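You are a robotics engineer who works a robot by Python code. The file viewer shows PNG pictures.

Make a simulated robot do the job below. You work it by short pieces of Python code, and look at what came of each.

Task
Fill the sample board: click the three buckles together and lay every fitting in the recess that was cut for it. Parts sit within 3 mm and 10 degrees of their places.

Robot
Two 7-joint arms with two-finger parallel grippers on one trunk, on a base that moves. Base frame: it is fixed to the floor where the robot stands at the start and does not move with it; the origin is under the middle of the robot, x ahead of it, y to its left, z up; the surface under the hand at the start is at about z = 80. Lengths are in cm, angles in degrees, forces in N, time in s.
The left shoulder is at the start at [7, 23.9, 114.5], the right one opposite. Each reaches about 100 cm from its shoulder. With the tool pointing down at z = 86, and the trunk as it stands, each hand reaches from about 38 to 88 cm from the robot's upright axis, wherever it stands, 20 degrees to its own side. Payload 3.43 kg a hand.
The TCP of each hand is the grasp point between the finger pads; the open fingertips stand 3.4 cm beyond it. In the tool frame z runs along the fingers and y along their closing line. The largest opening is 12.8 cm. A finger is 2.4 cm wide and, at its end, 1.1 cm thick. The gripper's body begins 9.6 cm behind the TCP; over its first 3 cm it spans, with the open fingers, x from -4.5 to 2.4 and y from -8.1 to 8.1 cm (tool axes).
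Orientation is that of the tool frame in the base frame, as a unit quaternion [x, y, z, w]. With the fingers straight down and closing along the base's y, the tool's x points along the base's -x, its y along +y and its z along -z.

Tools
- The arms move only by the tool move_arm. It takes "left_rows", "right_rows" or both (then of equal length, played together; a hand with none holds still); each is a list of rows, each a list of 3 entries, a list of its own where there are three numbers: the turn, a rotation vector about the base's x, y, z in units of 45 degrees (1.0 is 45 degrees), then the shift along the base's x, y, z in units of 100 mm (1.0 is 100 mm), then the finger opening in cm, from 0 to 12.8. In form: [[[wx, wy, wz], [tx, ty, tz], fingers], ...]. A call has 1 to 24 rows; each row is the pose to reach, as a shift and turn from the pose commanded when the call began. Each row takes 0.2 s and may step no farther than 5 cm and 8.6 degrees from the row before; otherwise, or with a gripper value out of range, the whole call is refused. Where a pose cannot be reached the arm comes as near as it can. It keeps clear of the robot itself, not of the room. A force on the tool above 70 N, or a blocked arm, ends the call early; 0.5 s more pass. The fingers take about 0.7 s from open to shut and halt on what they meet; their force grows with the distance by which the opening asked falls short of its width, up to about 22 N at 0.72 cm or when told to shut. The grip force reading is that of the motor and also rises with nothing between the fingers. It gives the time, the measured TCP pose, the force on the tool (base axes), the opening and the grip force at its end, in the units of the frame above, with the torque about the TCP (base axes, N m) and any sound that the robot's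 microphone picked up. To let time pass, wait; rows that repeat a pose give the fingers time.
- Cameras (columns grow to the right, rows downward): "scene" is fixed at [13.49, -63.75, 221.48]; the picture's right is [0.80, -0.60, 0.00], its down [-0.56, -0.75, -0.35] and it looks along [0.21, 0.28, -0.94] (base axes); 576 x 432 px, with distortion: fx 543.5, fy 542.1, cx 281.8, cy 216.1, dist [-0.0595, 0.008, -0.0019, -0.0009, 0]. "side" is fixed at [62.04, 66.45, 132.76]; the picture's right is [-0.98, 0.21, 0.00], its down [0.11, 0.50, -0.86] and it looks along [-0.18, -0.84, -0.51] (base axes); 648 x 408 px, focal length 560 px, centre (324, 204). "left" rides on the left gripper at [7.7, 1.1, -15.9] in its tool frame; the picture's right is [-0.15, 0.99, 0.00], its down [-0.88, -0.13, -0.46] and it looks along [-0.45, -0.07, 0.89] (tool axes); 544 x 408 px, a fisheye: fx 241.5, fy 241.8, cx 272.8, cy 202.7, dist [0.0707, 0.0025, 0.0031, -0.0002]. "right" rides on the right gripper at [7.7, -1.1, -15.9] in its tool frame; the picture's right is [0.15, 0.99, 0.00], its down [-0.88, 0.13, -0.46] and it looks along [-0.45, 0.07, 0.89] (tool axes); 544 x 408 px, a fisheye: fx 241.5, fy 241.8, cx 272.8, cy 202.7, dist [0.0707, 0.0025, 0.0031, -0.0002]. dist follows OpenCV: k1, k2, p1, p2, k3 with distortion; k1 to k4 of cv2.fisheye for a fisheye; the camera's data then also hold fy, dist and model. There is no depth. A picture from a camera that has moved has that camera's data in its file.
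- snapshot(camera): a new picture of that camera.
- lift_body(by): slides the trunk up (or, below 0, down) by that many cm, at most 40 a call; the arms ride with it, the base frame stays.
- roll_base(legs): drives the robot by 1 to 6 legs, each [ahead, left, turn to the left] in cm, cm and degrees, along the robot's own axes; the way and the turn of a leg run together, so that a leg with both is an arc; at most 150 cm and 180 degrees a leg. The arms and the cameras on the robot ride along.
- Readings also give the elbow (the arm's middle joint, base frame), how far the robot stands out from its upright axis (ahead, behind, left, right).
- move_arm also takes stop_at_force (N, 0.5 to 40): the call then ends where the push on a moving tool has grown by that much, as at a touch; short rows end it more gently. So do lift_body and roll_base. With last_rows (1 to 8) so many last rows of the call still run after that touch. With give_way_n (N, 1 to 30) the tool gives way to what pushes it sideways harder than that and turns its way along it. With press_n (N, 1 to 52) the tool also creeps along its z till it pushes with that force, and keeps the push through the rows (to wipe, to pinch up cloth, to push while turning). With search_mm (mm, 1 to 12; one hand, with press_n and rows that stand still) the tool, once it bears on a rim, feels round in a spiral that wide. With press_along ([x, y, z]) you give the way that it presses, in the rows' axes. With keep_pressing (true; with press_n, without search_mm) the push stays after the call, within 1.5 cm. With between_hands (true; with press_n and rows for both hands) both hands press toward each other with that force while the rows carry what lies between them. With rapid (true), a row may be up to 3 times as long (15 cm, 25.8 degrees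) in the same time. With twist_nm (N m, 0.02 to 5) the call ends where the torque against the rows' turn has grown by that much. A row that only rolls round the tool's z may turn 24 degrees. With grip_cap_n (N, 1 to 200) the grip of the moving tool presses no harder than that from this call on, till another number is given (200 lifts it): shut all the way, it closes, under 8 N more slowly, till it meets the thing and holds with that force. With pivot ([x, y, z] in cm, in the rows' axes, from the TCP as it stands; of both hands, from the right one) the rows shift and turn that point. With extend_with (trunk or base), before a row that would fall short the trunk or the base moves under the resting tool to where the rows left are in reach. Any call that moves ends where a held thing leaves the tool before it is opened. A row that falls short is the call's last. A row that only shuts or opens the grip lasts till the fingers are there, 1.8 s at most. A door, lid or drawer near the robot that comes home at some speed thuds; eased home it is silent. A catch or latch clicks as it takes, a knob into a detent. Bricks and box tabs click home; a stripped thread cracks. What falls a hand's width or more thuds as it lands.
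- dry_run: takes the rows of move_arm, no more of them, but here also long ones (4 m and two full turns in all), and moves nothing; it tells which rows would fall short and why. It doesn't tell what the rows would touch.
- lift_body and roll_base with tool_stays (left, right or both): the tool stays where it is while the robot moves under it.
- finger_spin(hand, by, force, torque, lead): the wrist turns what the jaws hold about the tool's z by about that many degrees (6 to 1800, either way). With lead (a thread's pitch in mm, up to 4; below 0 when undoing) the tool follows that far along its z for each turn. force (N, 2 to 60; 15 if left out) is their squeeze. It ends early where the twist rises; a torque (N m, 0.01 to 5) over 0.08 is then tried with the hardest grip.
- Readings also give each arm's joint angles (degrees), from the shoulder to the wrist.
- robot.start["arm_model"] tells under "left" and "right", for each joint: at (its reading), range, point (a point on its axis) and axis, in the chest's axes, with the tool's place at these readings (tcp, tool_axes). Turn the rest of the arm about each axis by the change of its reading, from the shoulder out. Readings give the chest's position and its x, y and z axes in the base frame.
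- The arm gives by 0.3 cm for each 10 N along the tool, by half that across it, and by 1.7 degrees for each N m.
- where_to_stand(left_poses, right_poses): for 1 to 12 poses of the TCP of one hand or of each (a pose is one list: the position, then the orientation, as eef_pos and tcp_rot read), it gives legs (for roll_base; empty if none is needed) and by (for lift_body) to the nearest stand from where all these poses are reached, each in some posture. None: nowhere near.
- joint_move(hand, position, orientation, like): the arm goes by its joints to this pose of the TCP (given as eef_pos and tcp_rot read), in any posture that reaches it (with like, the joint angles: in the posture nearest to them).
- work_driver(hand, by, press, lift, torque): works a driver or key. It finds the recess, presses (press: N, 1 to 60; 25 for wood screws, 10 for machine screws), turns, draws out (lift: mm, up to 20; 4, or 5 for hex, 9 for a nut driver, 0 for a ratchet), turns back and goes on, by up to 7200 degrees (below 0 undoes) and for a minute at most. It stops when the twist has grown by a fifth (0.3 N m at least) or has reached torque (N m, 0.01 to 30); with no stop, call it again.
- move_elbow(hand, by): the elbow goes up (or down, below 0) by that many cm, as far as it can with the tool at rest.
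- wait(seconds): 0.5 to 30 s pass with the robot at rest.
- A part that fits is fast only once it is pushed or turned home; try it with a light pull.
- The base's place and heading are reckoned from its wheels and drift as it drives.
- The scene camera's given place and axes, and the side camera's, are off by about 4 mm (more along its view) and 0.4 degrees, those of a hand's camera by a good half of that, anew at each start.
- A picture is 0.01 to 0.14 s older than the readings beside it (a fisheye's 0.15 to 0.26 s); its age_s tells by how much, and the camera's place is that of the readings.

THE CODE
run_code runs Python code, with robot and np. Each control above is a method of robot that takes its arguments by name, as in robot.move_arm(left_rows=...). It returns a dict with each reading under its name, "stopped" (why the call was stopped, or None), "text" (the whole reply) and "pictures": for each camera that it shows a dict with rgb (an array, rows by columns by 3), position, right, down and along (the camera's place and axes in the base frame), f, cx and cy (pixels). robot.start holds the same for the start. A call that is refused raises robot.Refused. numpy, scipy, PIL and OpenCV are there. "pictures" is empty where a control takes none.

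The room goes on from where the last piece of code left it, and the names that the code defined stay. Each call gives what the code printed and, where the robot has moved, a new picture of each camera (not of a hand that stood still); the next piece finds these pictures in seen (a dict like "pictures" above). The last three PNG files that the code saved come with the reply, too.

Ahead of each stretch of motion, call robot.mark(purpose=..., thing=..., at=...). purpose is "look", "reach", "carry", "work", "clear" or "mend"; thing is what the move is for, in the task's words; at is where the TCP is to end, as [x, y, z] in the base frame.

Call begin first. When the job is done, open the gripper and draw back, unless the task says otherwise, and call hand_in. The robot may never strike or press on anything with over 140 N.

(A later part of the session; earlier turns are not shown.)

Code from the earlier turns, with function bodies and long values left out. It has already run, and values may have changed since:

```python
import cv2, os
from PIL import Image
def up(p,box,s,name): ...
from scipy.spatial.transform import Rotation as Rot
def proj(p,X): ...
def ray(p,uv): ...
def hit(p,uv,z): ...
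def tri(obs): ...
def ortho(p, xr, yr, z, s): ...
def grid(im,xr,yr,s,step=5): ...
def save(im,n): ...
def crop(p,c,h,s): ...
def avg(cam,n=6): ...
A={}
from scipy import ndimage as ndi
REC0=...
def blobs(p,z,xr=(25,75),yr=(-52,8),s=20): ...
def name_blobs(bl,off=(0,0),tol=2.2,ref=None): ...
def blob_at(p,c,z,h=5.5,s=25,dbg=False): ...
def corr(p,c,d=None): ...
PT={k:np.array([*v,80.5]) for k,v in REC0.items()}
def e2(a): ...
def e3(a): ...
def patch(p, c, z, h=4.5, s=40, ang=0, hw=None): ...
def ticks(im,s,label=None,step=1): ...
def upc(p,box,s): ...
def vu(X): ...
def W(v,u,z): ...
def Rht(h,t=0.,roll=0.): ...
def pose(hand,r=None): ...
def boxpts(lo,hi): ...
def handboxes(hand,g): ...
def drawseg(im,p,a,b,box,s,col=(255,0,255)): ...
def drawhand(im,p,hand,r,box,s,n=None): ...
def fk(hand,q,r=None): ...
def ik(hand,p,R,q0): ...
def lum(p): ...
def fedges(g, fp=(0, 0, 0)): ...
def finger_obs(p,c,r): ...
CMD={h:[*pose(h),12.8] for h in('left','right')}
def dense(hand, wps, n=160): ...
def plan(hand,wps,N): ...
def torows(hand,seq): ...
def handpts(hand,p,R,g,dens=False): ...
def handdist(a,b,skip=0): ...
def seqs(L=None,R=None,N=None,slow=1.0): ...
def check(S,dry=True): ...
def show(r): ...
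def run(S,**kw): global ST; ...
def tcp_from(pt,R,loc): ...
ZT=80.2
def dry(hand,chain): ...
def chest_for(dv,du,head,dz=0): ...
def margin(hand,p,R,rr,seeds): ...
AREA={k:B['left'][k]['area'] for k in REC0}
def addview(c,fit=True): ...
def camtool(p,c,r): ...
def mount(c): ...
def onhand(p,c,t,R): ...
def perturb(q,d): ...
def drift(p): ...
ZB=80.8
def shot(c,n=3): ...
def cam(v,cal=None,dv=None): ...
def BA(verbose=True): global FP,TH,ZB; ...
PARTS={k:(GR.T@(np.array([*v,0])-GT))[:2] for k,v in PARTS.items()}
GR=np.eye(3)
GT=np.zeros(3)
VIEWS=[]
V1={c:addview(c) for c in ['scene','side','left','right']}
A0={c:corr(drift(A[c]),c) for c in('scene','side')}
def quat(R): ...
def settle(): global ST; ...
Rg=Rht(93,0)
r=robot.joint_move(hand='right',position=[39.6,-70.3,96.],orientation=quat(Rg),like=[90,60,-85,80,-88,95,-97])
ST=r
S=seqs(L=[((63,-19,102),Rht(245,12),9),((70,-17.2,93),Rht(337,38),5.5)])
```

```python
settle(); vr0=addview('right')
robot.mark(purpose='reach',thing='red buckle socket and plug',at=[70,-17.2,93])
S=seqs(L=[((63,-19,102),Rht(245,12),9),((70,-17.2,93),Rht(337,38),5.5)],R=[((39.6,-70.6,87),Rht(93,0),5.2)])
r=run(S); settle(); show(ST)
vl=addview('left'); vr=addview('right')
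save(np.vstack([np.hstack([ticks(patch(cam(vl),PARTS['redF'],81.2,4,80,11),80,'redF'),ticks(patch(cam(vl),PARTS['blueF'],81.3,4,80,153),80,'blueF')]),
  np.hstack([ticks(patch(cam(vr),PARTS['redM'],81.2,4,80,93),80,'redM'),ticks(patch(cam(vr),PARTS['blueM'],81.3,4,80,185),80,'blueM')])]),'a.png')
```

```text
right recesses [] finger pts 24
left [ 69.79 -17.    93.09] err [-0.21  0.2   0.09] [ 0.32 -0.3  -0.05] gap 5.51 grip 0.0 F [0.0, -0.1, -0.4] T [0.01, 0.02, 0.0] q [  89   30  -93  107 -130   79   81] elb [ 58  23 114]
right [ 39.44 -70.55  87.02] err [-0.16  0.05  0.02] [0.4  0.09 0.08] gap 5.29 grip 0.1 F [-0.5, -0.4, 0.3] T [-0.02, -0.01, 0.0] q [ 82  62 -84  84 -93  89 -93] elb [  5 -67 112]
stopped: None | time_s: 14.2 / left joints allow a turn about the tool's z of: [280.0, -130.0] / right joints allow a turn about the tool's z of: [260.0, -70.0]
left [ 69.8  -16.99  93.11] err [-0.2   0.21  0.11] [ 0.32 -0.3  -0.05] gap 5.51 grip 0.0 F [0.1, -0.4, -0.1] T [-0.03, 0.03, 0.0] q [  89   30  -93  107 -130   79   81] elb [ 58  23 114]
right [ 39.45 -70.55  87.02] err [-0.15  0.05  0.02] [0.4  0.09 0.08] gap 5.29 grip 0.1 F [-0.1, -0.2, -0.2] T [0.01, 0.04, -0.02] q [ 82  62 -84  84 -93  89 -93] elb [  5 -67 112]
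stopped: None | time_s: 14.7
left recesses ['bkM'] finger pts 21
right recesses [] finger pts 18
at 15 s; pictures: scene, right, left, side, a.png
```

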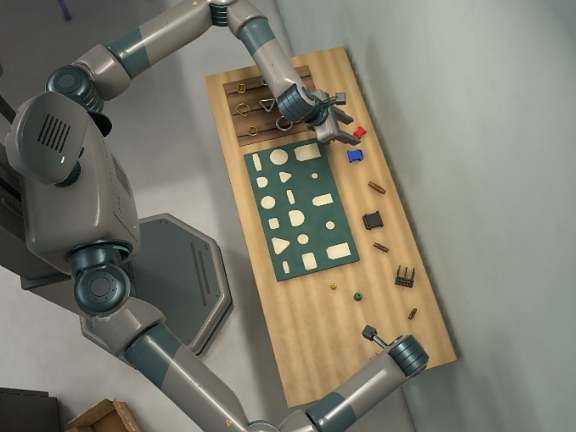

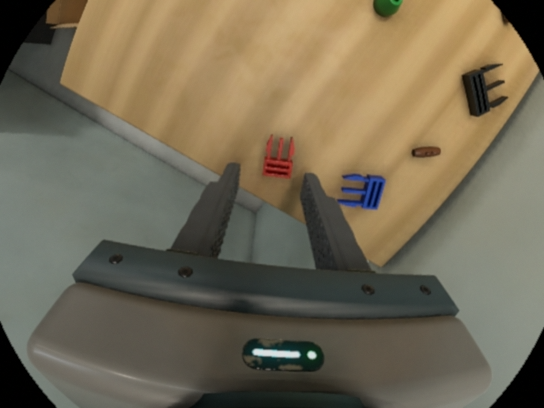

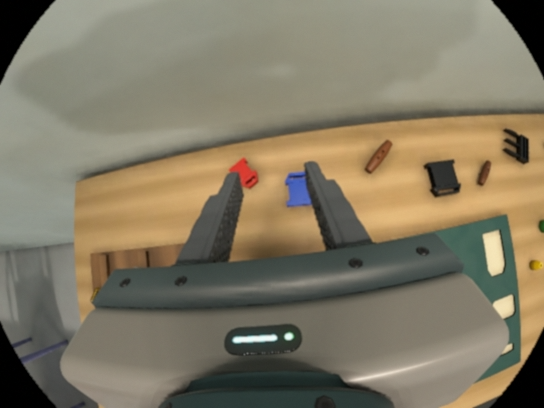

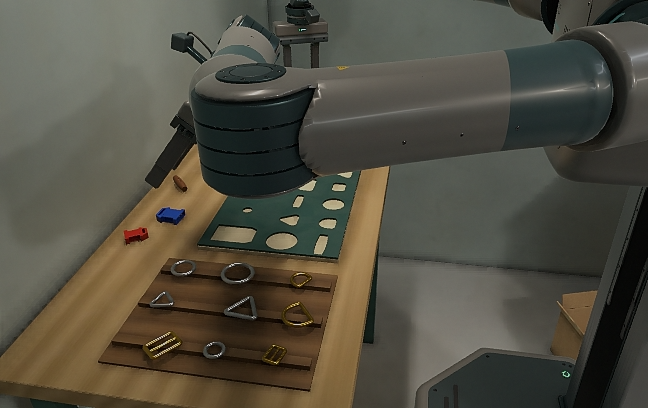

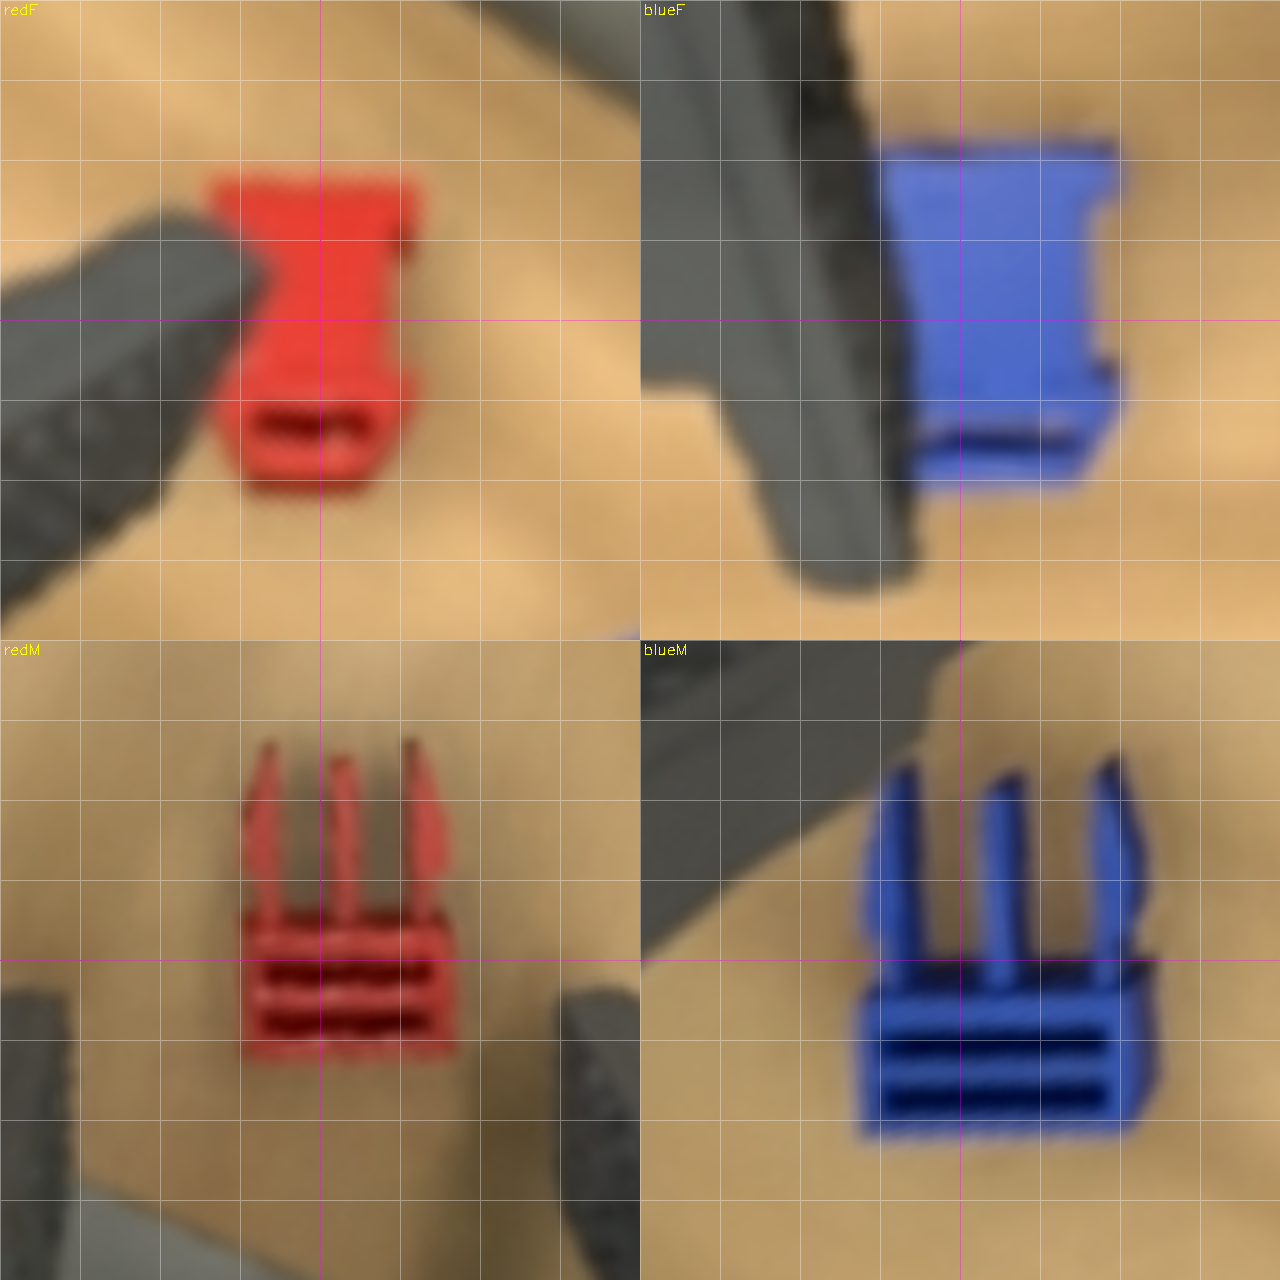

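```python
def prism(poly,z0,z1): return np.array([[x,y,z] for x,y in poly for z in(z0,z1)],float)
def rect(x0,x1,y0,y1): return [(x0,y0),(x1,y0),(x1,y1),(x0,y1)]
# part frame: x along the buckle from socket to plug, origin at the joint, z up from its underside
def female(d):
    w,H,L,Lw=d['w'],d['H'],d['L'],d['Lw']; m=d['m']
    return [prism(rect(-m,0,-w,w),0,H),prism(rect(-Lw,-m,-w+d['n'],w-d['n']),0,H),
      prism([(-Lw,-w),(-Lw,w),(-Lw-d['f'],w),(-L,w-d['tp']),(-L,-w+d['tp']),(-Lw-d['f'],-w)],0,H)]
def male(d,prongs=True):
    w,H,Lb,Lp=d['wm'],d['Hm'],d['Lb'],d['Lp']; z0,z1=H/2-d['hp']/2,H/2+d['hp']/2
    out=[prism(rect(0,Lb,-w,w),0,H)]
    yi=w-d['yi']
    for s in(1,-1):
        if prongs: out.append(prism(rect(-.65,0,s*yi,s*(yi+.24)),z0,z1))
        out.append(prism([(-.65,s*yi),(-.65,s*w),(-1.2,s*w),(-Lp,s*(yi+.1)),(-Lp,s*yi)],z0,z1))
    if prongs: out.append(prism(rect(-Lp+.2,0,-d['wg'],d['wg']),z0,z1))
    return out
def place(parts,pos,R): return [q@R.T+pos for q in parts]
def Rz(a): return Rot.from_euler('z',a,degrees=True).as_matrix()
SS=6
def rmask(q,parts,box):
    H,Wd=box[3]-box[1],box[2]-box[0]; m=np.zeros((H*SS,Wd*SS),np.uint8)
    n=[len(x) for x in parts]; U=((proj(q,np.concatenate(parts))-np.array(box[:2])+.5)*SS-.5); o=0
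    for k in n:
        h=cv2.convexHull(np.round(U[o:o+k]*16).astype(np.int32)); o+=k
        cv2.fillConvexPoly(m,h,255,cv2.LINE_8,4)
    return m
def soft(m,sig):
    f=cv2.resize(m.astype(np.float32)/255,(m.shape[1]//SS,m.shape[0]//SS),interpolation=cv2.INTER_AREA)
    return cv2.GaussianBlur(f,(0,0),sig)
def fingerparts(st,hands=('left','right')):
    out=[]
    for h in hands:
        t,R=pose(h,st); g=st[h+'_finger_gap']
        for s in(1,-1):
            for z0,z1,th in[(0,3.4,1.05),(-3,0,1.6),(-6,-3,1.7),(-9.6,-6,1.7)]:
                out.append(boxpts((-1.2,s*g/2,z0),(1.2,s*(g/2+th),z1))@R.T+t)
    return out
FEAT={'red':lambda I:I[...,1]-.25*I[...,0],'blue':lambda I:I[...,1]-.52*I[...,2],'black':lambda I:I[...,0]*.6+I[...,1]*.4-50}
def getbox(q,parts,pad=7):
    U=proj(q,np.concatenate(parts)); lo=np.floor(U.min(0)).astype(int)-pad; hi=np.ceil(U.max(0)).astype(int)+pad
    return (max(lo[0],0),max(lo[1],0),min(hi[0],q['rgb'].shape[1]),min(hi[1],q['rgb'].shape[0]))
def occl(v,q,box,extra=None):
    parts=(fingerparts(v['st']) if 'st' in v else [])+(extra or [])
    parts=[x for x in parts if ((x-q['position'])@q['along']).min()>1]
    if not parts: return np.ones((box[3]-box[1],box[2]-box[0]))
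    return (soft(rmask(q,parts,box),.9)<.06).astype(float)
def fitsil(views,model,x0,step,feat,prior=None,it=4,extra=None):
    x=np.array(x0,float); step=np.array(step,float); prior=np.array(prior if prior is not None else np.full(len(x),99.))
    for k in range(it):
        D=[]
        for v in views:
            q=cam(v); parts=model(x); box=getbox(q,parts); I=q['rgb'][box[1]:box[3],box[0]:box[2]].astype(float); f=feat(I)
            sig=.8 if v['cam'] in('left','right') else .5
            M=soft(rmask(q,parts,box),sig); ok=occl(v,q,box,extra)
            thr=.04 if k else .01
            out=(M<thr)*ok
            Bg=(ndi.gaussian_filter(f*out,1.3)+1e-3*ndi.gaussian_filter(f*out,5))/(ndi.gaussian_filter(out,1.3)+1e-3*ndi.gaussian_filter(out,5)+1e-9)
            al=np.clip(1-f/np.maximum(Bg,15),0,1)
            D.append((q,box,sig,al,ok*v.get('w',1)))
        def res(x):
            parts=model(x)
            return np.concatenate([((soft(rmask(q,parts,box),sig)-al)*ok).ravel()/.25 for q,box,sig,al,ok in D]+[(x-x0)/prior])
        for j in range(3):
            r0=res(x); J=np.stack([(res(x+step*e)-res(x-step*e))/2 for e in np.eye(len(x))],1)
            dx=np.linalg.solve(J.T@J+1e-3*np.eye(len(x)),-J.T@r0); x=x+np.clip(dx,-5,5)*step
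    sd=np.sqrt(np.diag(np.linalg.inv(J.T@J+1e-6*np.eye(len(x)))))*step
    return x,sd
def overlay(v,parts,size=480,pad=9,col=(0,255,255),box=None):
    q=cam(v); b=box or getbox(q,parts,pad); c=((b[0]+b[2])//2,(b[1]+b[3])//2); h=max(b[2]-b[0],b[3]-b[1])//2+1
    box=(c[0]-h,c[1]-h,c[0]+h,c[1]+h); s=size/(2*h)
    im=np.array(Image.fromarray(q['rgb']).crop(box).resize((size,size),Image.BICUBIC))
    m=np.zeros((size*2,size*2),np.uint8)
    for x in parts:
        U=(proj(q,x)-np.array(box[:2])+.5)*s*2-.5; cv2.fillConvexPoly(m,cv2.convexHull(np.round(U*16).astype(np.int32)),255,cv2.LINE_8,4)
    for c_ in cv2.findContours(m,cv2.RETR_LIST,cv2.CHAIN_APPROX_NONE)[0]: cv2.polylines(im,[c_*8],True,col,1,cv2.LINE_AA,4)
    return im
vs0={'cam':'scene','p':drift(A['scene'])}; vd0={'cam':'side','p':V1['side']['p'],'w':.5}
DIM={'red':dict(w=1.3,H=1.05,L=3.75,Lw=2.45,m=.6,n=.35,f=.25,tp=.55,wm=1.3,Hm=1.05,Lb=1.6,Lp=2.3,hp=.6,yi=.5,wg=.14),
 'blue':dict(w=1.72,H=1.2,L=4.2,Lw=2.75,m=.65,n=.4,f=.25,tp=.6,wm=1.72,Hm=1.2,Lb=1.75,Lp=2.65,hp=.7,yi=.6,wg=.17),
 'black':dict(w=2.25,H=1.3,L=4.75,Lw=3.3,m=.7,n=.4,f=.25,tp=.6,wm=2.25,Hm=1.3,Lb=2.0,Lp=3.2,hp=.8,yi=.6,wg=.17)}
def fitpart(col,kind,views,p0,free=(),zfree=False,z=None):
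    d=DIM[col]; fn=female if kind=='F' else male; z=ZT if z is None else z
    def model(x):
        dd=dict(d); dd.update(zip(free,x[4:])); return place(fn(dd),np.array([x[0],x[1],x[3]]),Rz(x[2]))
    x,sd=fitsil(views,model,[*p0,z]+[d[k] for k in free],[.04,.04,1,.04]+[.04]*len(free),FEAT[col],prior=[9,9,90,.3 if zfree else .002]+[.15]*len(free))
    print(col,kind,'pose',np.round(x[:4],2),np.round(sd[:4],2),{k:(round(float(a),2),round(float(b),2)) for k,a,b in zip(free,x[4:],sd[4:])})
    return x,model(x)
xM,pM=fitpart('red','M',[vr,vr0,vs0,vd0],(39.9,-70.9,-87),('wm','Hm','Lb','Lp','hp','yi','wg'),True)
xF,pF=fitpart('red','F',[vl,V1['left'],vs0,vd0],(78.9,-15.2,10),('w','H','L','Lw','m','n','f','tp'),True)
save(np.vstack([np.hstack([overlay(v,pM,380) for v in[vr,vr0,vs0,vd0]]),np.hstack([overlay(v,pF,380) for v in[vl,V1['left'],vs0,vd0]])]),'a.png')
```

```text
red M pose [ 40.02 -71.01 -84.4   79.43] [0.01 0.01 0.33 0.04] {'wm': (1.0, 0.01), 'Hm': (1.28, 0.05), 'Lb': (0.04, 0.02), 'Lp': (1.86, 0.03), 'hp': (0.57, 0.04), 'yi': (-0.08, 0.01), 'wg': (0.03, 0.01)}
red F pose [ 78.92 -15.38  10.02  79.82] [0.02 0.02 0.42 0.03] {'w': (1.2, 0.02), 'H': (1.24, 0.04), 'L': (3.52, 0.02), 'Lw': (2.4, 0.03), 'm': (0.54, 0.04), 'n': (0.41, 0.02), 'f': (0.11, 0.06), 'tp': (0.57, 0.03)}
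at 15 s; pictures: a.png
```

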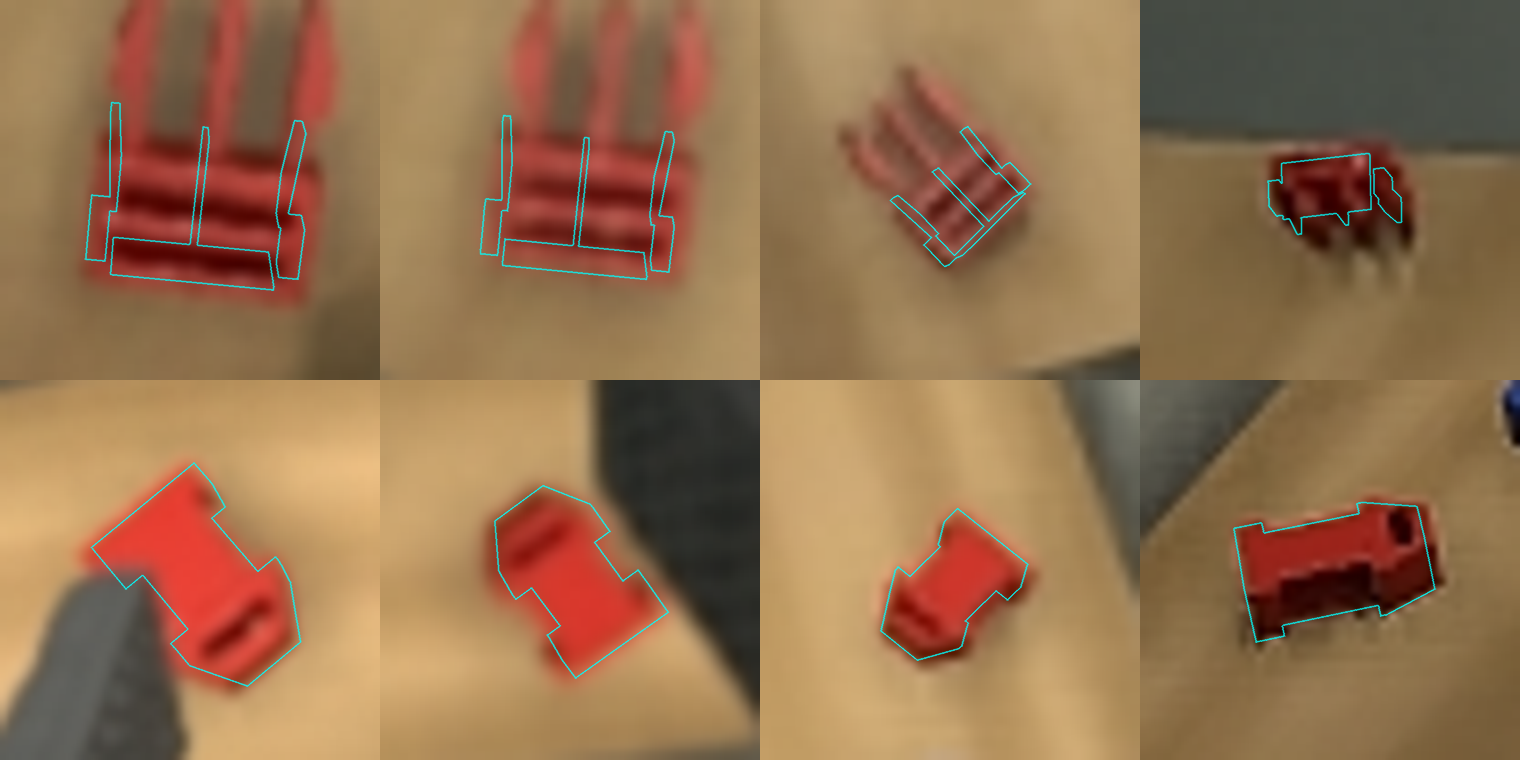

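```python
OBJ={'red':lambda I:(I[...,0]-1.5*I[...,1])>3,'blue':lambda I:(I[...,2]-1.08*I[...,1])>0,'black':lambda I:(I.max(-1)<85)&(np.ptp(I,axis=-1)<22)}
def alpha(I,col,ok):
    f=FEAT[col](I); ob=OBJ[col](I)
    out=(~ndi.binary_dilation(ob,iterations=2))*ok
    Bg=(ndi.gaussian_filter(f*out,1.2)+1e-3*ndi.gaussian_filter(f*out,5))/(ndi.gaussian_filter(out*1.,1.2)+1e-3*ndi.gaussian_filter(out*1.,5)+1e-9)
    core=ndi.binary_erosion(ob)&(ok>0)
    f0=np.percentile(f[core],70) if core.sum()>5 else 0
    return np.clip((Bg-f)/np.maximum(Bg-f0,12),0,1)
def rmask(q,parts,box):
    H,Wd=box[3]-box[1],box[2]-box[0]; m=np.zeros((H*SS,Wd*SS),np.uint8)
    n=[len(x) for x in parts]; U=((proj(q,np.concatenate(parts))-np.array(box[:2])+.5)*SS-.5); o=0
    for k in n:
        h=cv2.convexHull(np.round(U[o:o+k]*16).astype(np.int32)); o+=k
        cv2.fillConvexPoly(m,h,255,cv2.LINE_8,4)
    return m
SS=10
def fitsil(views,model,x0,step,col,prior=None,it=3,extra=None):
    x=np.array(x0,float); x0=x.copy(); step=np.array(step,float); prior=np.array(prior if prior is not None else np.full(len(x),99.))
    for k in range(it):
        D=[]
        for v in views:
            q=cam(v); parts=model(x); box=getbox(q,parts,9); I=q['rgb'][box[1]:box[3],box[0]:box[2]].astype(float)
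            sig=(.8 if v['cam'] in('left','right') else .5); ok=occl(v,q,box,extra)
            al=alpha(I,col,ok) if isinstance(col,str) else col(I,ok)
            ex=1.8 if (k==0 and it>1) else 0
            if ex: al=cv2.GaussianBlur(al*ok,(0,0),ex)/(cv2.GaussianBlur(ok,(0,0),ex)+1e-6)
            D.append((q,box,np.hypot(sig,ex),al,ok*v.get('w',1)))
        act=np.arange(len(x)) if (k or it==1) else np.arange(3)
        def res(x):
            parts=model(x)
            return np.concatenate([((soft(rmask(q,parts,box),sig)-al)*ok).ravel()/.25 for q,box,sig,al,ok in D]+[(x-x0)/prior])
        for j in range(4):
            r0=res(x); J=np.stack([(res(x+step*e)-res(x-step*e))/2 for e in np.eye(len(x))[act]],1)
            dx=np.linalg.solve(J.T@J+1e-3*np.eye(len(act)),-J.T@r0); x[act]+=np.clip(dx,-6,6)*step[act]
    sd=np.sqrt(np.diag(np.linalg.inv(J.T@J+1e-6*np.eye(len(x)))))*step
    return x,sd
def fitpart(col,kind,views,p0,free=(),zfree=False,z=None,upd=False):
    d=DIM[col]; fn=female if kind=='F' else male; z=ZT if z is None else z
    def model(x):
        dd=dict(d); dd.update(zip(free,x[4:])); return place(fn(dd),np.array([x[0],x[1],x[3]]),Rz(x[2]))
    x,sd=fitsil(views,model,[*p0,z]+[d[k] for k in free],[.04,.04,1,.04]+[.04]*len(free),col,prior=[9,9,90,.3 if zfree else .002]+[.1]*len(free))
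    print(col,kind,'pose',np.round(x[:4],2),np.round(sd[:4],2),{k:(round(float(a),2),round(float(b),2)) for k,a,b in zip(free,x[4:],sd[4:])})
    parts=model(x)
    if upd: d.update(zip(free,map(float,x[4:])))
    return x,parts
xM,pM=fitpart('red','M',[vr,vr0,vs0,vd0],(39.9,-69.6,-87),('wm','Hm','Lb','Lp','hp','yi','wg'),True)
xF,pF=fitpart('red','F',[vl,V1['left'],vs0,vd0],(78.9,-15.3,10),('w','H','L','Lw','m','n','f','tp'),True)
save(np.vstack([np.hstack([overlay(v,pM,380) for v in[vr,vr0,vs0,vd0]]),np.hstack([overlay(v,pF,380) for v in[vl,V1['left'],vs0,vd0]])]),'a.png')
```

```text
red M pose [ 39.96 -69.44 -86.35  79.6 ] [0.   0.01 0.15 0.04] {'wm': (1.37, 0.0), 'Hm': (1.19, 0.05), 'Lb': (1.74, 0.02), 'Lp': (2.15, 0.02), 'hp': (0.91, 0.06), 'yi': (0.54, 0.01), 'wg': (0.22, 0.01)}
red F pose [ 78.98 -15.36  10.3   79.85] [0.01 0.02 0.44 0.03] {'w': (1.28, 0.02), 'H': (1.18, 0.04), 'L': (3.63, 0.02), 'Lw': (2.39, 0.03), 'm': (0.62, 0.04), 'n': (0.37, 0.02), 'f': (0.24, 0.06), 'tp': (0.57, 0.03)}
at 15 s; pictures: a.png
```

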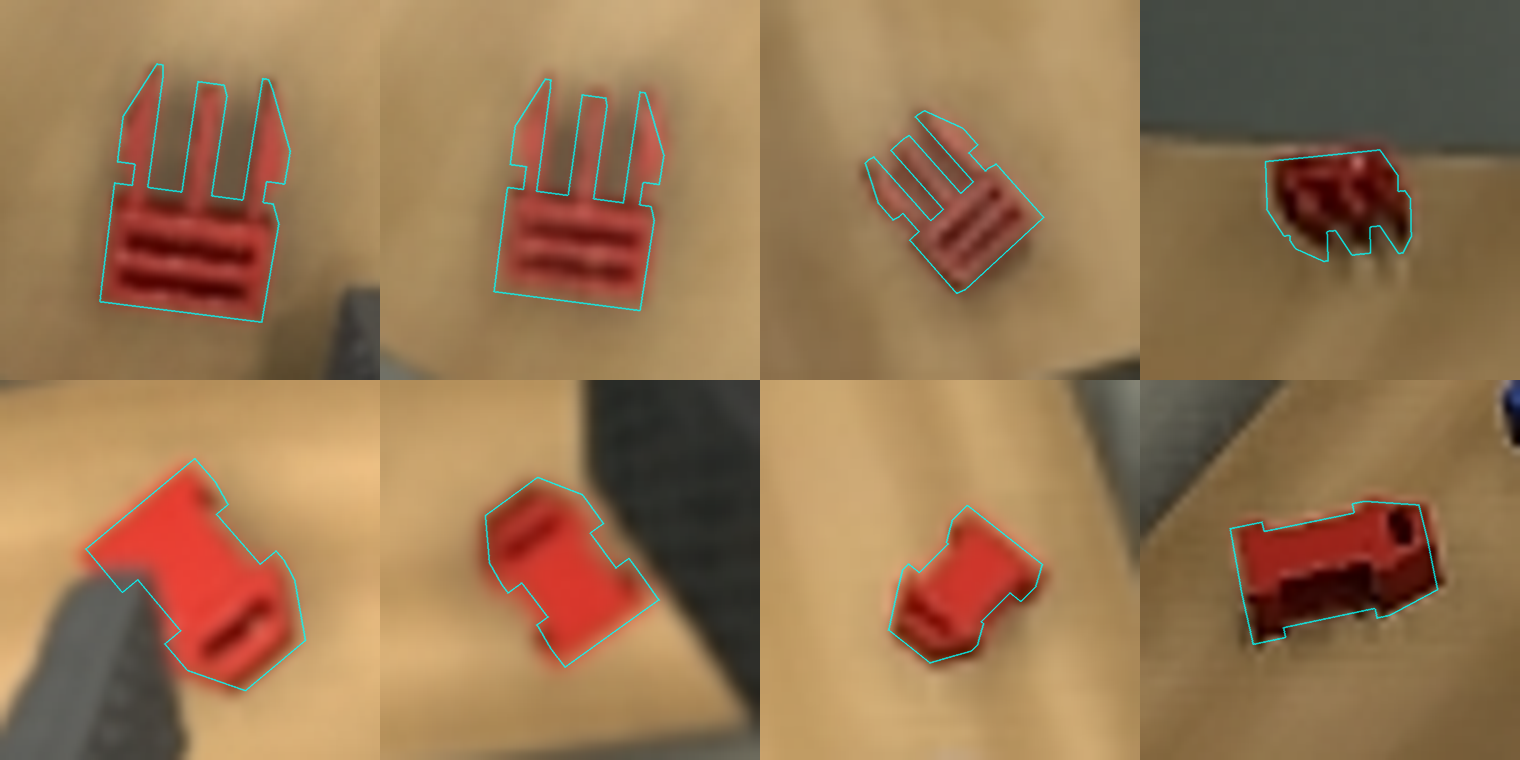

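```python
def rebase(hands=('left','right')):
    for h in hands: CMD[h][0],CMD[h][1]=pose(h)
ZT=80.0
DIM['red'].update(w=1.3,H=1.12,L=3.65,Lw=2.4,m=.6,n=.37,f=.25,tp=.57,wm=1.33,Hm=1.12,Lb=1.68,Lp=2.2,hp=.75,yi=.52,wg=.18)
def Fgrasp(col,x,t=50,h0=.2):
    d=DIM[col]; R=Rht(x[2],t); c=np.array([x[0],x[1],ZT+h0])-(d['Lw']+d['f']/2)*e3(x[2])
    return tcp_from(c,R,(-1.2,0,3.4)),R
def Mgrasp(col,x,h0=.1):
    R=Rht(x[2]+180,0); c=np.array([x[0],x[1],ZT+h0])+1.45*e3(x[2])
    return tcp_from(c,R,(0,0,3.4)),R
rebase()
pl,Rl=Fgrasp('red',xF); pr,Rr=Mgrasp('red',xM); print(pl,pr)
Z=np.array([0,0,1.])
robot.mark(purpose='reach',thing='red buckle socket and plug',at=[float(x) for x in pl])
S=seqs(L=[(pl+Z*1.8-.6*e3(10),Rl,4.8)],R=[(pr+Z*.6,Rr,4.6)]); check(S)
r=run(S)
def creep(hand,dist,step=.05,F=2.5,d=(0,0,-1),**kw):
    p,R,g=CMD[hand]; n=int(round(dist/step))
    return run({hand:[(p+np.array(d)*step*(i+1),R,g) for i in range(n)]},stop_at_force=F,**kw)
robot.mark(purpose='reach',thing='red buckle plug',at=[float(x) for x in pr])
r=creep('right',1.2)
settle(); show(ST); print(ST['right_mean force'])
vl2=addview('left'); vr2=addview('right')
save(np.hstack([ticks(patch(cam(vl2),xF,81.1,4,80,xF[2]),80,'redF'),ticks(patch(cam(vr2),xM,81.1,4,80,xM[2]+180),80,'redM')]),'a.png')
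```

```text
[ 74.69384411 -16.13504404  83.3047312 ] [ 40.04921217 -70.88732718  83.5       ]
left rows 8 max v 79.6 min z 82.00 | right rows 8 max v 70.6 min z 80.70 | hands apart 37.9
every row is in reach
left [ 74.29 -16.21  84.93] err [ 0.19  0.03 -0.17] [-0.18  0.1   0.38] gap 4.89 grip 0.1 F [0.8, -0.1, -1.0] T [-0.01, 0.01, 0.0] q [  82   18 -100   92 -146   96  111] elb [ 57  13 108]
right [ 40.19 -70.92  84.02] err [ 0.14 -0.03 -0.08] [-0.08  0.08  0.  ] gap 4.63 grip 0.1 F [-0.4, -0.3, 0.1] T [-0.02, 0.0, -0.01] q [ 80  61 -85  82 -95  86 -94] elb [  6 -67 111]
stopped: None | time_s: 16.9 / left joints allow a turn about the tool's z of: [310.0, -80.0] / right joints allow a turn about the tool's z of: [260.0, -70.0]
left [ 74.29 -16.22  84.95] err [ 0.19  0.02 -0.15] [-0.18  0.1   0.38] gap 4.89 grip 0.1 F [0.2, 0.8, 0.2] T [0.03, -0.01, -0.04] q [  82   18 -100   92 -146   96  111] elb [ 57  13 108]
right [ 40.2  -70.86  83.29] err [0. 0. 0.] [0. 0. 0.] gap 4.63 grip 0.0 F [0.2, 0.2, 0.4] T [0.06, -0.06, 0.01] q [ 79  60 -85  81 -95  85 -95] elb [  6 -67 111]
stopped: stopped in row 18 (right hand): the force on the tool changed by as much as was asked; the commanded pose now lies on the row's line, as far along as the tool got | time_s: 21.0 / right joints allow a turn about the tool's z of: [260.0, -70.0] / stopped in row 18 (right hand): the force on the tool changed by as much as was asked; the commanded pose now lies on the row's line, as far along as the tool got
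left [ 74.29 -16.23  84.96] err [ 0.19  0.01 -0.14] [-0.18  0.1   0.38] gap 4.89 grip 0.1 F [-1.7, -0.3, 0.0] T [-0.01, -0.01, -0.01] q [  82   18 -100   92 -146   96  111] elb [ 57  13 108]
right [ 40.19 -70.89  83.29] err [-0.01 -0.03  0.  ] [0. 0. 0.] gap 4.65 grip 0.2 F [0.3, 1.0, 1.9] T [0.02, -0.05, 0.0] q [ 79  60 -85  81 -95  85 -95] elb [  6 -67 111]
stopped: None | time_s: 21.5
[0.19, 1.0, 1.55]
left recesses [] finger pts 24
right recesses [] finger pts 10
at 22 s; pictures: scene, right, left, side, a.png
```

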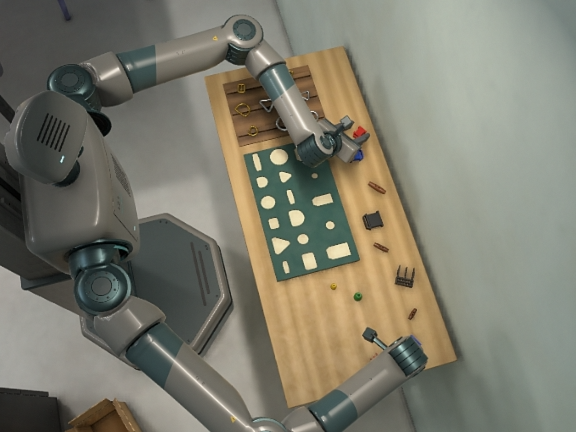

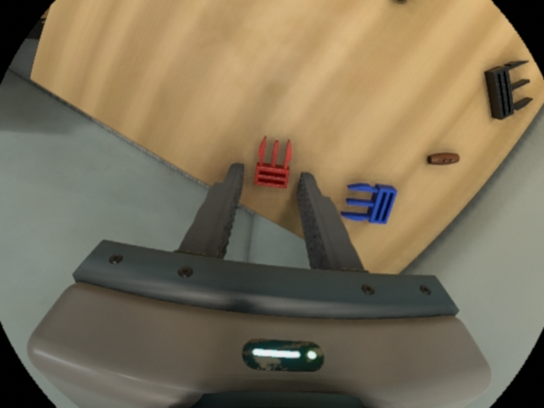

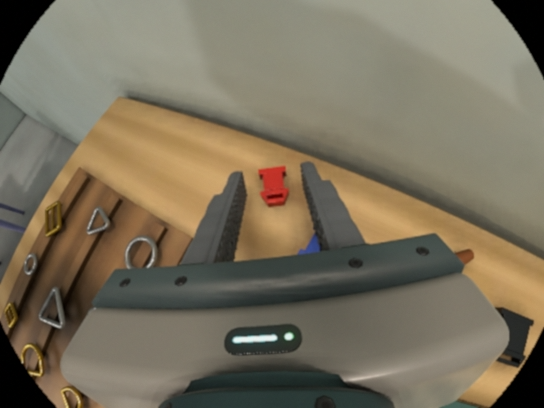

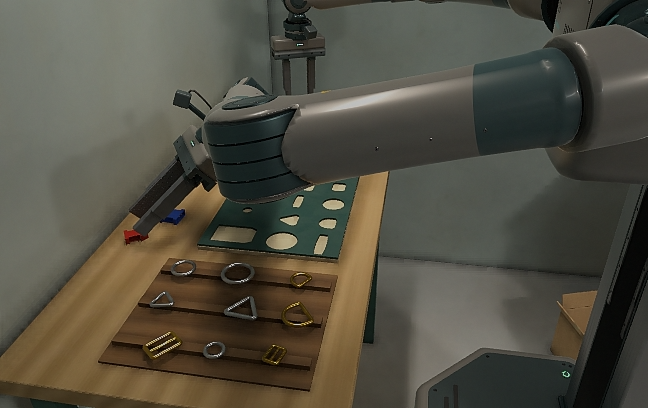

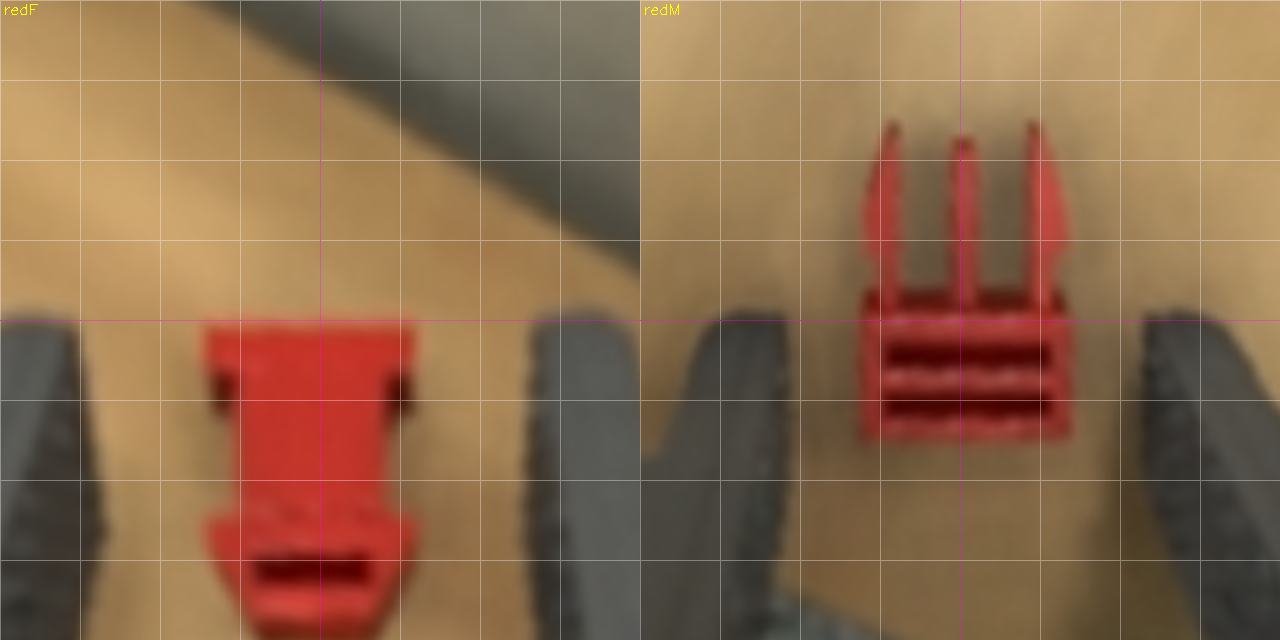

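```python
ZT=79.92
for v in [V1['right'],vr0,vr,vr2,V1['left'],vl,vl2]:
    p=v['p']; g=p['given']; M1=np.stack([p[k] for k in('right','down','along')],1); M2=np.stack([g[k] for k in('right','down','along')],1)
    Rd=Rot.from_matrix(M2@M1.T); tcp_g=g['position']+Rd.as_matrix()@(p['tcp']-p['position'])
    print(v['cam'],'given-read: cam pos',np.round(g['position']-p['position'],2),'tcp',np.round(tcp_g-p['tcp'],2),'rot',np.round(np.degrees(Rd.as_rotvec()),2))
def givenview(v):
    o=dict(v); o['p']=dict(v['p']); o['p'].update(v['p']['given']); o.pop('dv',None); return o
for v in [vr0,vr,vr2]:
    print(np.round(v['p']['tcp'],2)); fitpart('red','M',[v],xM[:3]); fitpart('red','M',[givenview(v)],xM[:3])
for v in [V1['left'],vl,vl2]:
    print(np.round(v['p']['tcp'],2)); fitpart('red','F',[v],xF[:3]); fitpart('red','F',[givenview(v)],xF[:3])
```

```text
right given-read: cam pos [ 0.09  0.04 -0.01] tcp [ 0.06  0.02 -0.02] rot [-0.09  0.12  0.1 ]
right given-read: cam pos [ 0.02 -0.08  0.03] tcp [-0.01 -0.08  0.03] rot [ 0.    0.04 -0.12]
right given-read: cam pos [ 0.14  0.03 -0.11] tcp [ 0.15 -0.02 -0.08] rot [-0.19 -0.09 -0.07]
right given-read: cam pos [-0.01 -0.1   0.05] tcp [-0.01 -0.11  0.05] rot [-0.01 -0.02 -0.05]
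left given-read: cam pos [0.15 0.04 0.08] tcp [ 0.12 -0.01  0.08] rot [-0.19  0.11  0.04]
left given-read: cam pos [0.11 0.02 0.04] tcp [0.12 0.06 0.04] rot [ 0.09 -0.03  0.17]
left given-read: cam pos [ 0.08 -0.02  0.05] tcp [ 0.09 -0.07  0.05] rot [-0.1   0.01 -0.21]
[ 39.64 -70.21  95.93]
red M pose [ 40.   -69.25 -86.43  79.92] [0.01 0.01 0.31 0.  ] {}
red M pose [ 39.99 -69.34 -86.55  79.92] [0.01 0.01 0.31 0.  ] {}
[ 39.45 -70.55  87.02]
red M pose [ 39.93 -69.43 -86.33  79.92] [0.   0.01 0.18 0.  ] {}
red M pose [ 40.08 -69.45 -86.38  79.92] [0.   0.01 0.18 0.  ] {}
[ 40.19 -70.89  83.29]
red M pose [ 40.02 -69.35 -86.51  79.92] [0.   0.   0.14 0.  ] {}
red M pose [ 40.01 -69.47 -86.55  79.92] [0.   0.   0.14 0.  ] {}
[ 59.85 -22.19 107.16]
red F pose [ 78.96 -15.51  11.19  79.92] [0.02 0.03 0.9  0.  ] {}
red F pose [ 79.05 -15.57  11.8   79.92] [0.02 0.03 0.84 0.  ] {}
[ 69.8  -16.99  93.11]
red F pose [ 79.   -15.24   9.9   79.92] [0.01 0.02 0.56 0.  ] {}
red F pose [ 79.14 -15.12  10.23  79.92] [0.01 0.02 0.56 0.  ] {}
[ 74.29 -16.23  84.96]
red F pose [ 78.96 -15.23  10.6   79.92] [0.01 0.01 0.26 0.  ] {}
red F pose [ 79.08 -15.32  10.35  79.92] [0.01 0.01 0.26 0.  ] {}
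at 22 s; pictures: none, as the robot has not moved
```

```python
def fuse():
    for c in('left','right'):
        if ST.get('_fused_'+c): continue
        g=robot.snapshot(camera=c)['pictures'][c]; t,R=pose(c); m,M=mount(c)
        M2=np.stack([g[k] for k in('right','down','along')],1); U,_,Vt=np.linalg.svd(M2); Rg=U@Vt@M.T; tg=g['position']-Rg@m
        Rm=Rot.from_matrix(np.array([R,Rg])).mean()
        ST[c+'_eef_pos']=((t+tg)/2).tolist(); ST[c+'_tcp_rot']=Rm.as_quat().tolist(); ST['_fused_'+c]=True
def settle(k=.6):
    global ST
    ST=robot.wait(seconds=.5); fuse()
    for h in CMD:
        t,R=pose(h); CMD[h][0]=CMD[h][0]+k*(t-CMD[h][0]); CMD[h][1]=Rot.from_rotvec(k*Rot.from_matrix(R@CMD[h][1].T).as_rotvec()).as_matrix()@CMD[h][1]
    return ST
def refuse(v):
    p=v['p']; c=v['cam']; g=p['given']; m,M=mount(c); t,R=pose(c,v['st'])
    M2=np.stack([g[k] for k in('right','down','along')],1); U,_,Vt=np.linalg.svd(M2); Rg=U@Vt@M.T; tg=g['position']-Rg@m
    Rm=Rot.from_matrix(np.array([R,Rg])).mean(); t=(t+tg)/2
    v['st']=dict(v['st']); v['st'][c+'_eef_pos']=t.tolist(); v['st'][c+'_tcp_rot']=Rm.as_quat().tolist()
    v['p']=onhand(p,c,t,Rm.as_matrix())
    if v.get('fo'): v['fo']['t']=t; v['fo']['R']=Rm.as_matrix()
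for v in VIEWS:
    if v['cam'] in('left','right'): refuse(v)
fuse(); rebase(); BA()
xM,pM=fitpart('red','M',[vr2],xM[:3]); xF,pF=fitpart('red','F',[vl2],xF[:3],('L','Lw','m','f'))
DIM['red']['f']=.15
pl,Rl=Fgrasp('red',xF,h0=0); pr,Rr=Mgrasp('red',xM); print(pl,pr,CMD['right'][0])
robot.mark(purpose='reach',thing='red buckle socket and plug',at=[float(x) for x in pl])
S=seqs(L=[(pl+Z*.35,Rl,4.2)],R=[(pr,Rr,3.6),(pr,Rr,0)],N=6); check(S,False)
S['right']=[(pr,Rr,g) for g in(4.6,3.8,0,0,0,0)]
r=run(S)
r=creep('left',.8)
settle(); show(ST); print(ST['left_mean force'])
t,R=pose('left'); print('corner z',(t+R@np.array([-1.2,0,3.4]))[2])
```

```text
scene [ 0.02  0.52  0.04 -0.68 -0.05 -0.15] +- [0.41 0.48 0.35 0.18 0.16 0.15]
side [-0.13  0.33 -0.31  0.02 -0.08  0.25] +- [0.33 0.31 0.41 0.17 0.18 0.2 ]
left [-0.01  0.17 -0.05 -0.06  0.22  0.03] +- [0.04 0.06 0.07 0.15 0.11 0.1 ]
right [ 0.1   0.02  0.33 -0.01  0.07  0.27] +- [0.04 0.06 0.06 0.16 0.11 0.09]
TH -21.76 z 80.689 0.135 xy sd [0.095 0.089] FP [ 0.   -0.01  0.04 -0.02]
[('s', 16, 0.02), ('s', 10, 0.08), ('l', 16, 0.05), ('r', 6, 0.07), ('l', 1, 0.05)] [0.16, 0.13, 0.14, 0.14, 0.23, 0.21, 0.29]
dv [[0.01, 0.01, -0.0, 0.03, 0.02, 0.06], [-0.01, 0.01, -0.01, -0.04, 0.08, 0.04], [0.0, -0.02, 0.01, -0.11, 0.05, 0.08]]
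red M pose [ 40.02 -69.4  -86.59  79.92] [0.   0.   0.14 0.  ] {}
red F pose [ 79.06 -15.31  10.32  79.92] [0.01 0.01 0.27 0.  ] {'L': (3.61, 0.01), 'Lw': (2.37, 0.02), 'm': (0.61, 0.02), 'f': (0.2, 0.03)}
[ 74.81752137 -16.07939226  83.0247312 ] [ 40.11123819 -70.85237283  83.42      ] [ 40.18350299 -70.94453537  83.31608226]
left rows 6 max v 80.0 min z 80.27 | right rows 6 max v 70.8 min z 79.94 | hands apart 38.0
left [ 74.82 -15.97  83.58] err [0.   0.11 0.21] [0.11 0.27 0.24] gap 4.29 grip 0.0 F [0.5, 1.1, 0.4] T [0.01, 0.02, -0.02] q [  80   18 -100   91 -147   94  111] elb [ 57  14 107]
right [ 40.13 -70.9   83.48] err [ 0.02 -0.05  0.06] [-0.4  -0.09 -0.09] gap 2.62 grip 22.1 F [0.3, -0.5, 0.1] T [-0.01, -0.02, 0.02] q [ 79  61 -85  82 -95  85 -94] elb [  6 -67 110]
stopped: None | time_s: 23.3 / left joints allow a turn about the tool's z of: [310.0, -70.0] / right joints allow a turn about the tool's z of: [260.0, -70.0]
left [ 74.78 -16.06  83.07] err [0. 0. 0.] [0. 0. 0.] gap 4.28 grip 0.1 F [-0.1, 1.6, 0.3] T [0.0, -0.03, 0.03] q [  80   18 -100   90 -147   94  111] elb [ 57  14 107]
right [ 40.15 -70.87  83.47] err [ 0.04 -0.02  0.05] [-0.4  -0.09 -0.09] gap 2.62 grip 22.5 F [1.1, 0.1, -0.5] T [-0.01, -0.01, 0.01] q [ 79  61 -85  82 -95  85 -94] elb [  6 -67 110]
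stopped: stopped in row 11 (left hand): the force on the tool changed by as much as was asked; the commanded pose now lies on the row's line, as far along as the tool got | time_s: 26.0 / left joints allow a turn about the tool's z of: [310.0, -70.0] / stopped in row 11 (left hand): the force on the tool changed by as much as was asked; the commanded pose now lies on the row's line, as far along as the tool got
left [ 74.75 -16.01  83.08] err [-0.01  0.02  0.01] [-0.    0.   -0.04] gap 4.29 grip 0.4 F [-0.2, 0.4, 0.0] T [-0.01, -0.03, 0.02] q [  80   18 -100   90 -147   94  111] elb [ 57  14 107]
right [ 40.06 -70.81  83.47] err [-0.02  0.02  0.02] [-0.17 -0.03 -0.04] gap 2.62 grip 22.4 F [0.0, -0.7, -1.0] T [0.01, 0.0, -0.03] q [ 79  61 -85  82 -95  85 -94] elb [  6 -67 110]
stopped: None | time_s: 26.5
[0.51, 0.26, 0.66]
corner z 79.97252980764453
at 27 s; pictures: scene, right, left, side
```

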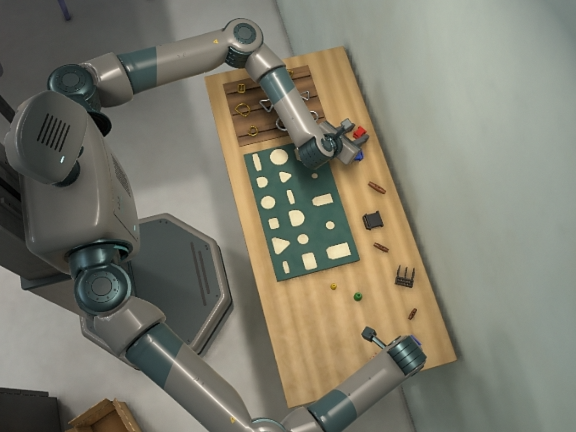

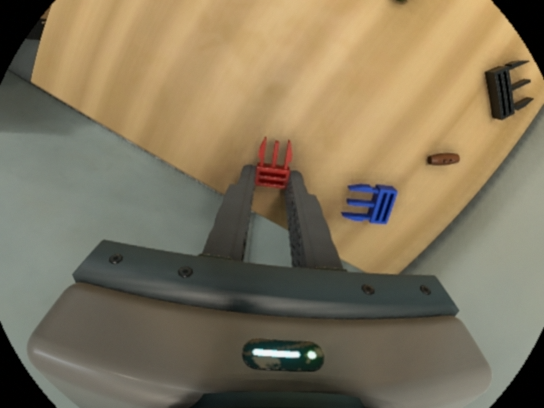

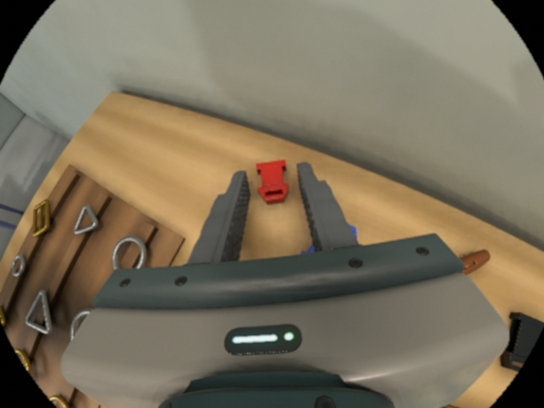

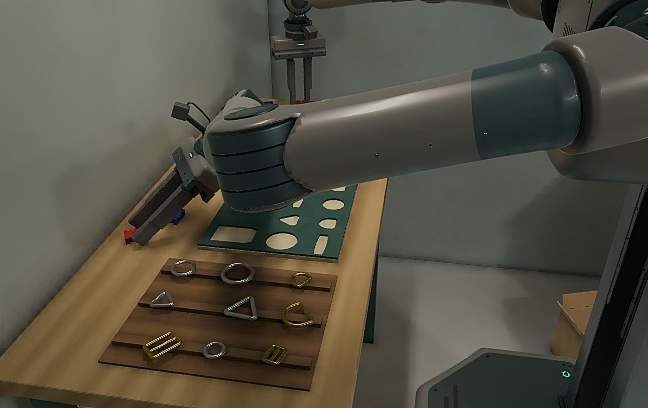

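```python
ZT=79.95
vl3=addview('left'); xF,pF=fitpart('red','F',[vl3],xF[:3])
pl,Rl=Fgrasp('red',xF,h0=.2); print(pl,CMD['left'][0])
robot.mark(purpose='reach',thing='red buckle socket',at=[float(x) for x in pl])
r=run({'left':[(pl,Rl,g) for g in(4.0,3.4,0,0)]})
settle(); show(ST)
vl4=addview('left'); vr4=addview('right')
xF,pF=fitpart('red','F',[vl4],xF[:3]); xM,pM=fitpart('red','M',[vr4],xM[:3])
def inhand(hand,x):
    t,R=pose(hand); return R.T@(np.array([x[0],x[1],x[3]])-t),R.T@Rz(x[2])
HF=inhand('left',xF); HM=inhand('right',xM); print(HF,HM)
save(np.hstack([overlay(vl4,pF,600,14),overlay(vr4,pM,600,14)]),'a.png')
```

```text
left recesses [] finger pts 0
red F pose [ 78.96 -15.19  10.02  79.95] [0.01 0.01 0.23 0.  ] {}
[ 74.7220987  -15.93920104  83.2547312 ] [ 74.75937361 -16.02924402  83.0785299 ]
left [ 74.68 -15.88  83.25] err [-0.04  0.06 -0.  ] [-0.15 -0.01 -0.46] gap 2.58 grip 22.0 F [0.8, 0.5, 0.0] T [-0.01, -0.01, 0.01] q [  80   18 -100   92 -148   93  111] elb [ 57  14 107]
right [ 40.14 -70.9   83.48] err [ 0.06 -0.08  0.03] [-0.15 -0.05 -0.03] gap 2.62 grip 22.2 F [-0.1, -0.6, -0.5] T [-0.06, 0.01, 0.02] q [ 79  61 -85  82 -95  85 -94] elb [  6 -67 110]
stopped: None | time_s: 27.8 / left joints allow a turn about the tool's z of: [310.0, -70.0]
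left [ 74.72 -15.92  83.22] err [-0.    0.01 -0.01] [-0.04  0.   -0.2 ] gap 2.58 grip 21.1 F [-0.5, -0.7, 0.1] T [-0.03, -0.02, -0.01] q [  80   18 -100   92 -148   93  111] elb [ 57  14 107]
right [ 40.06 -70.8   83.48] err [-0.01  0.01  0.01] [-0.07 -0.01 -0.02] gap 2.62 grip 22.2 F [-0.6, 1.1, 0.5] T [-0.01, 0.03, 0.01] q [ 79  61 -85  82 -95  85 -94] elb [  6 -67 110]
stopped: None | time_s: 28.3
left recesses [] finger pts 0
right recesses [] finger pts 0
red F pose [ 78.96 -15.22   9.63  79.95] [0.01 0.01 0.31 0.  ] {}
red M pose [ 39.95 -69.37 -86.64  79.95] [0.01 0.   0.24 0.  ] {}
(array([0.25420326, 0.00695361, 5.39348046]), array([[ 6.42994023e-01,  5.92879252e-05,  7.65871192e-01],
       [-1.75137756e-03, -9.99997268e-01,  1.54779691e-03],
       [ 7.65869192e-01, -2.33655378e-03, -6.42992163e-01]])) (array([ 1.46038436, -0.02083532,  3.51891389]), array([[-9.99972325e-01,  8.69618102e-04, -7.38871685e-03],
       [ 8.64071153e-04,  9.99999343e-01,  7.53891452e-04],
       [ 7.38936759e-03,  7.47486211e-04, -9.99972419e-01]]))
at 28 s; pictures: scene, left, side, a.png
```

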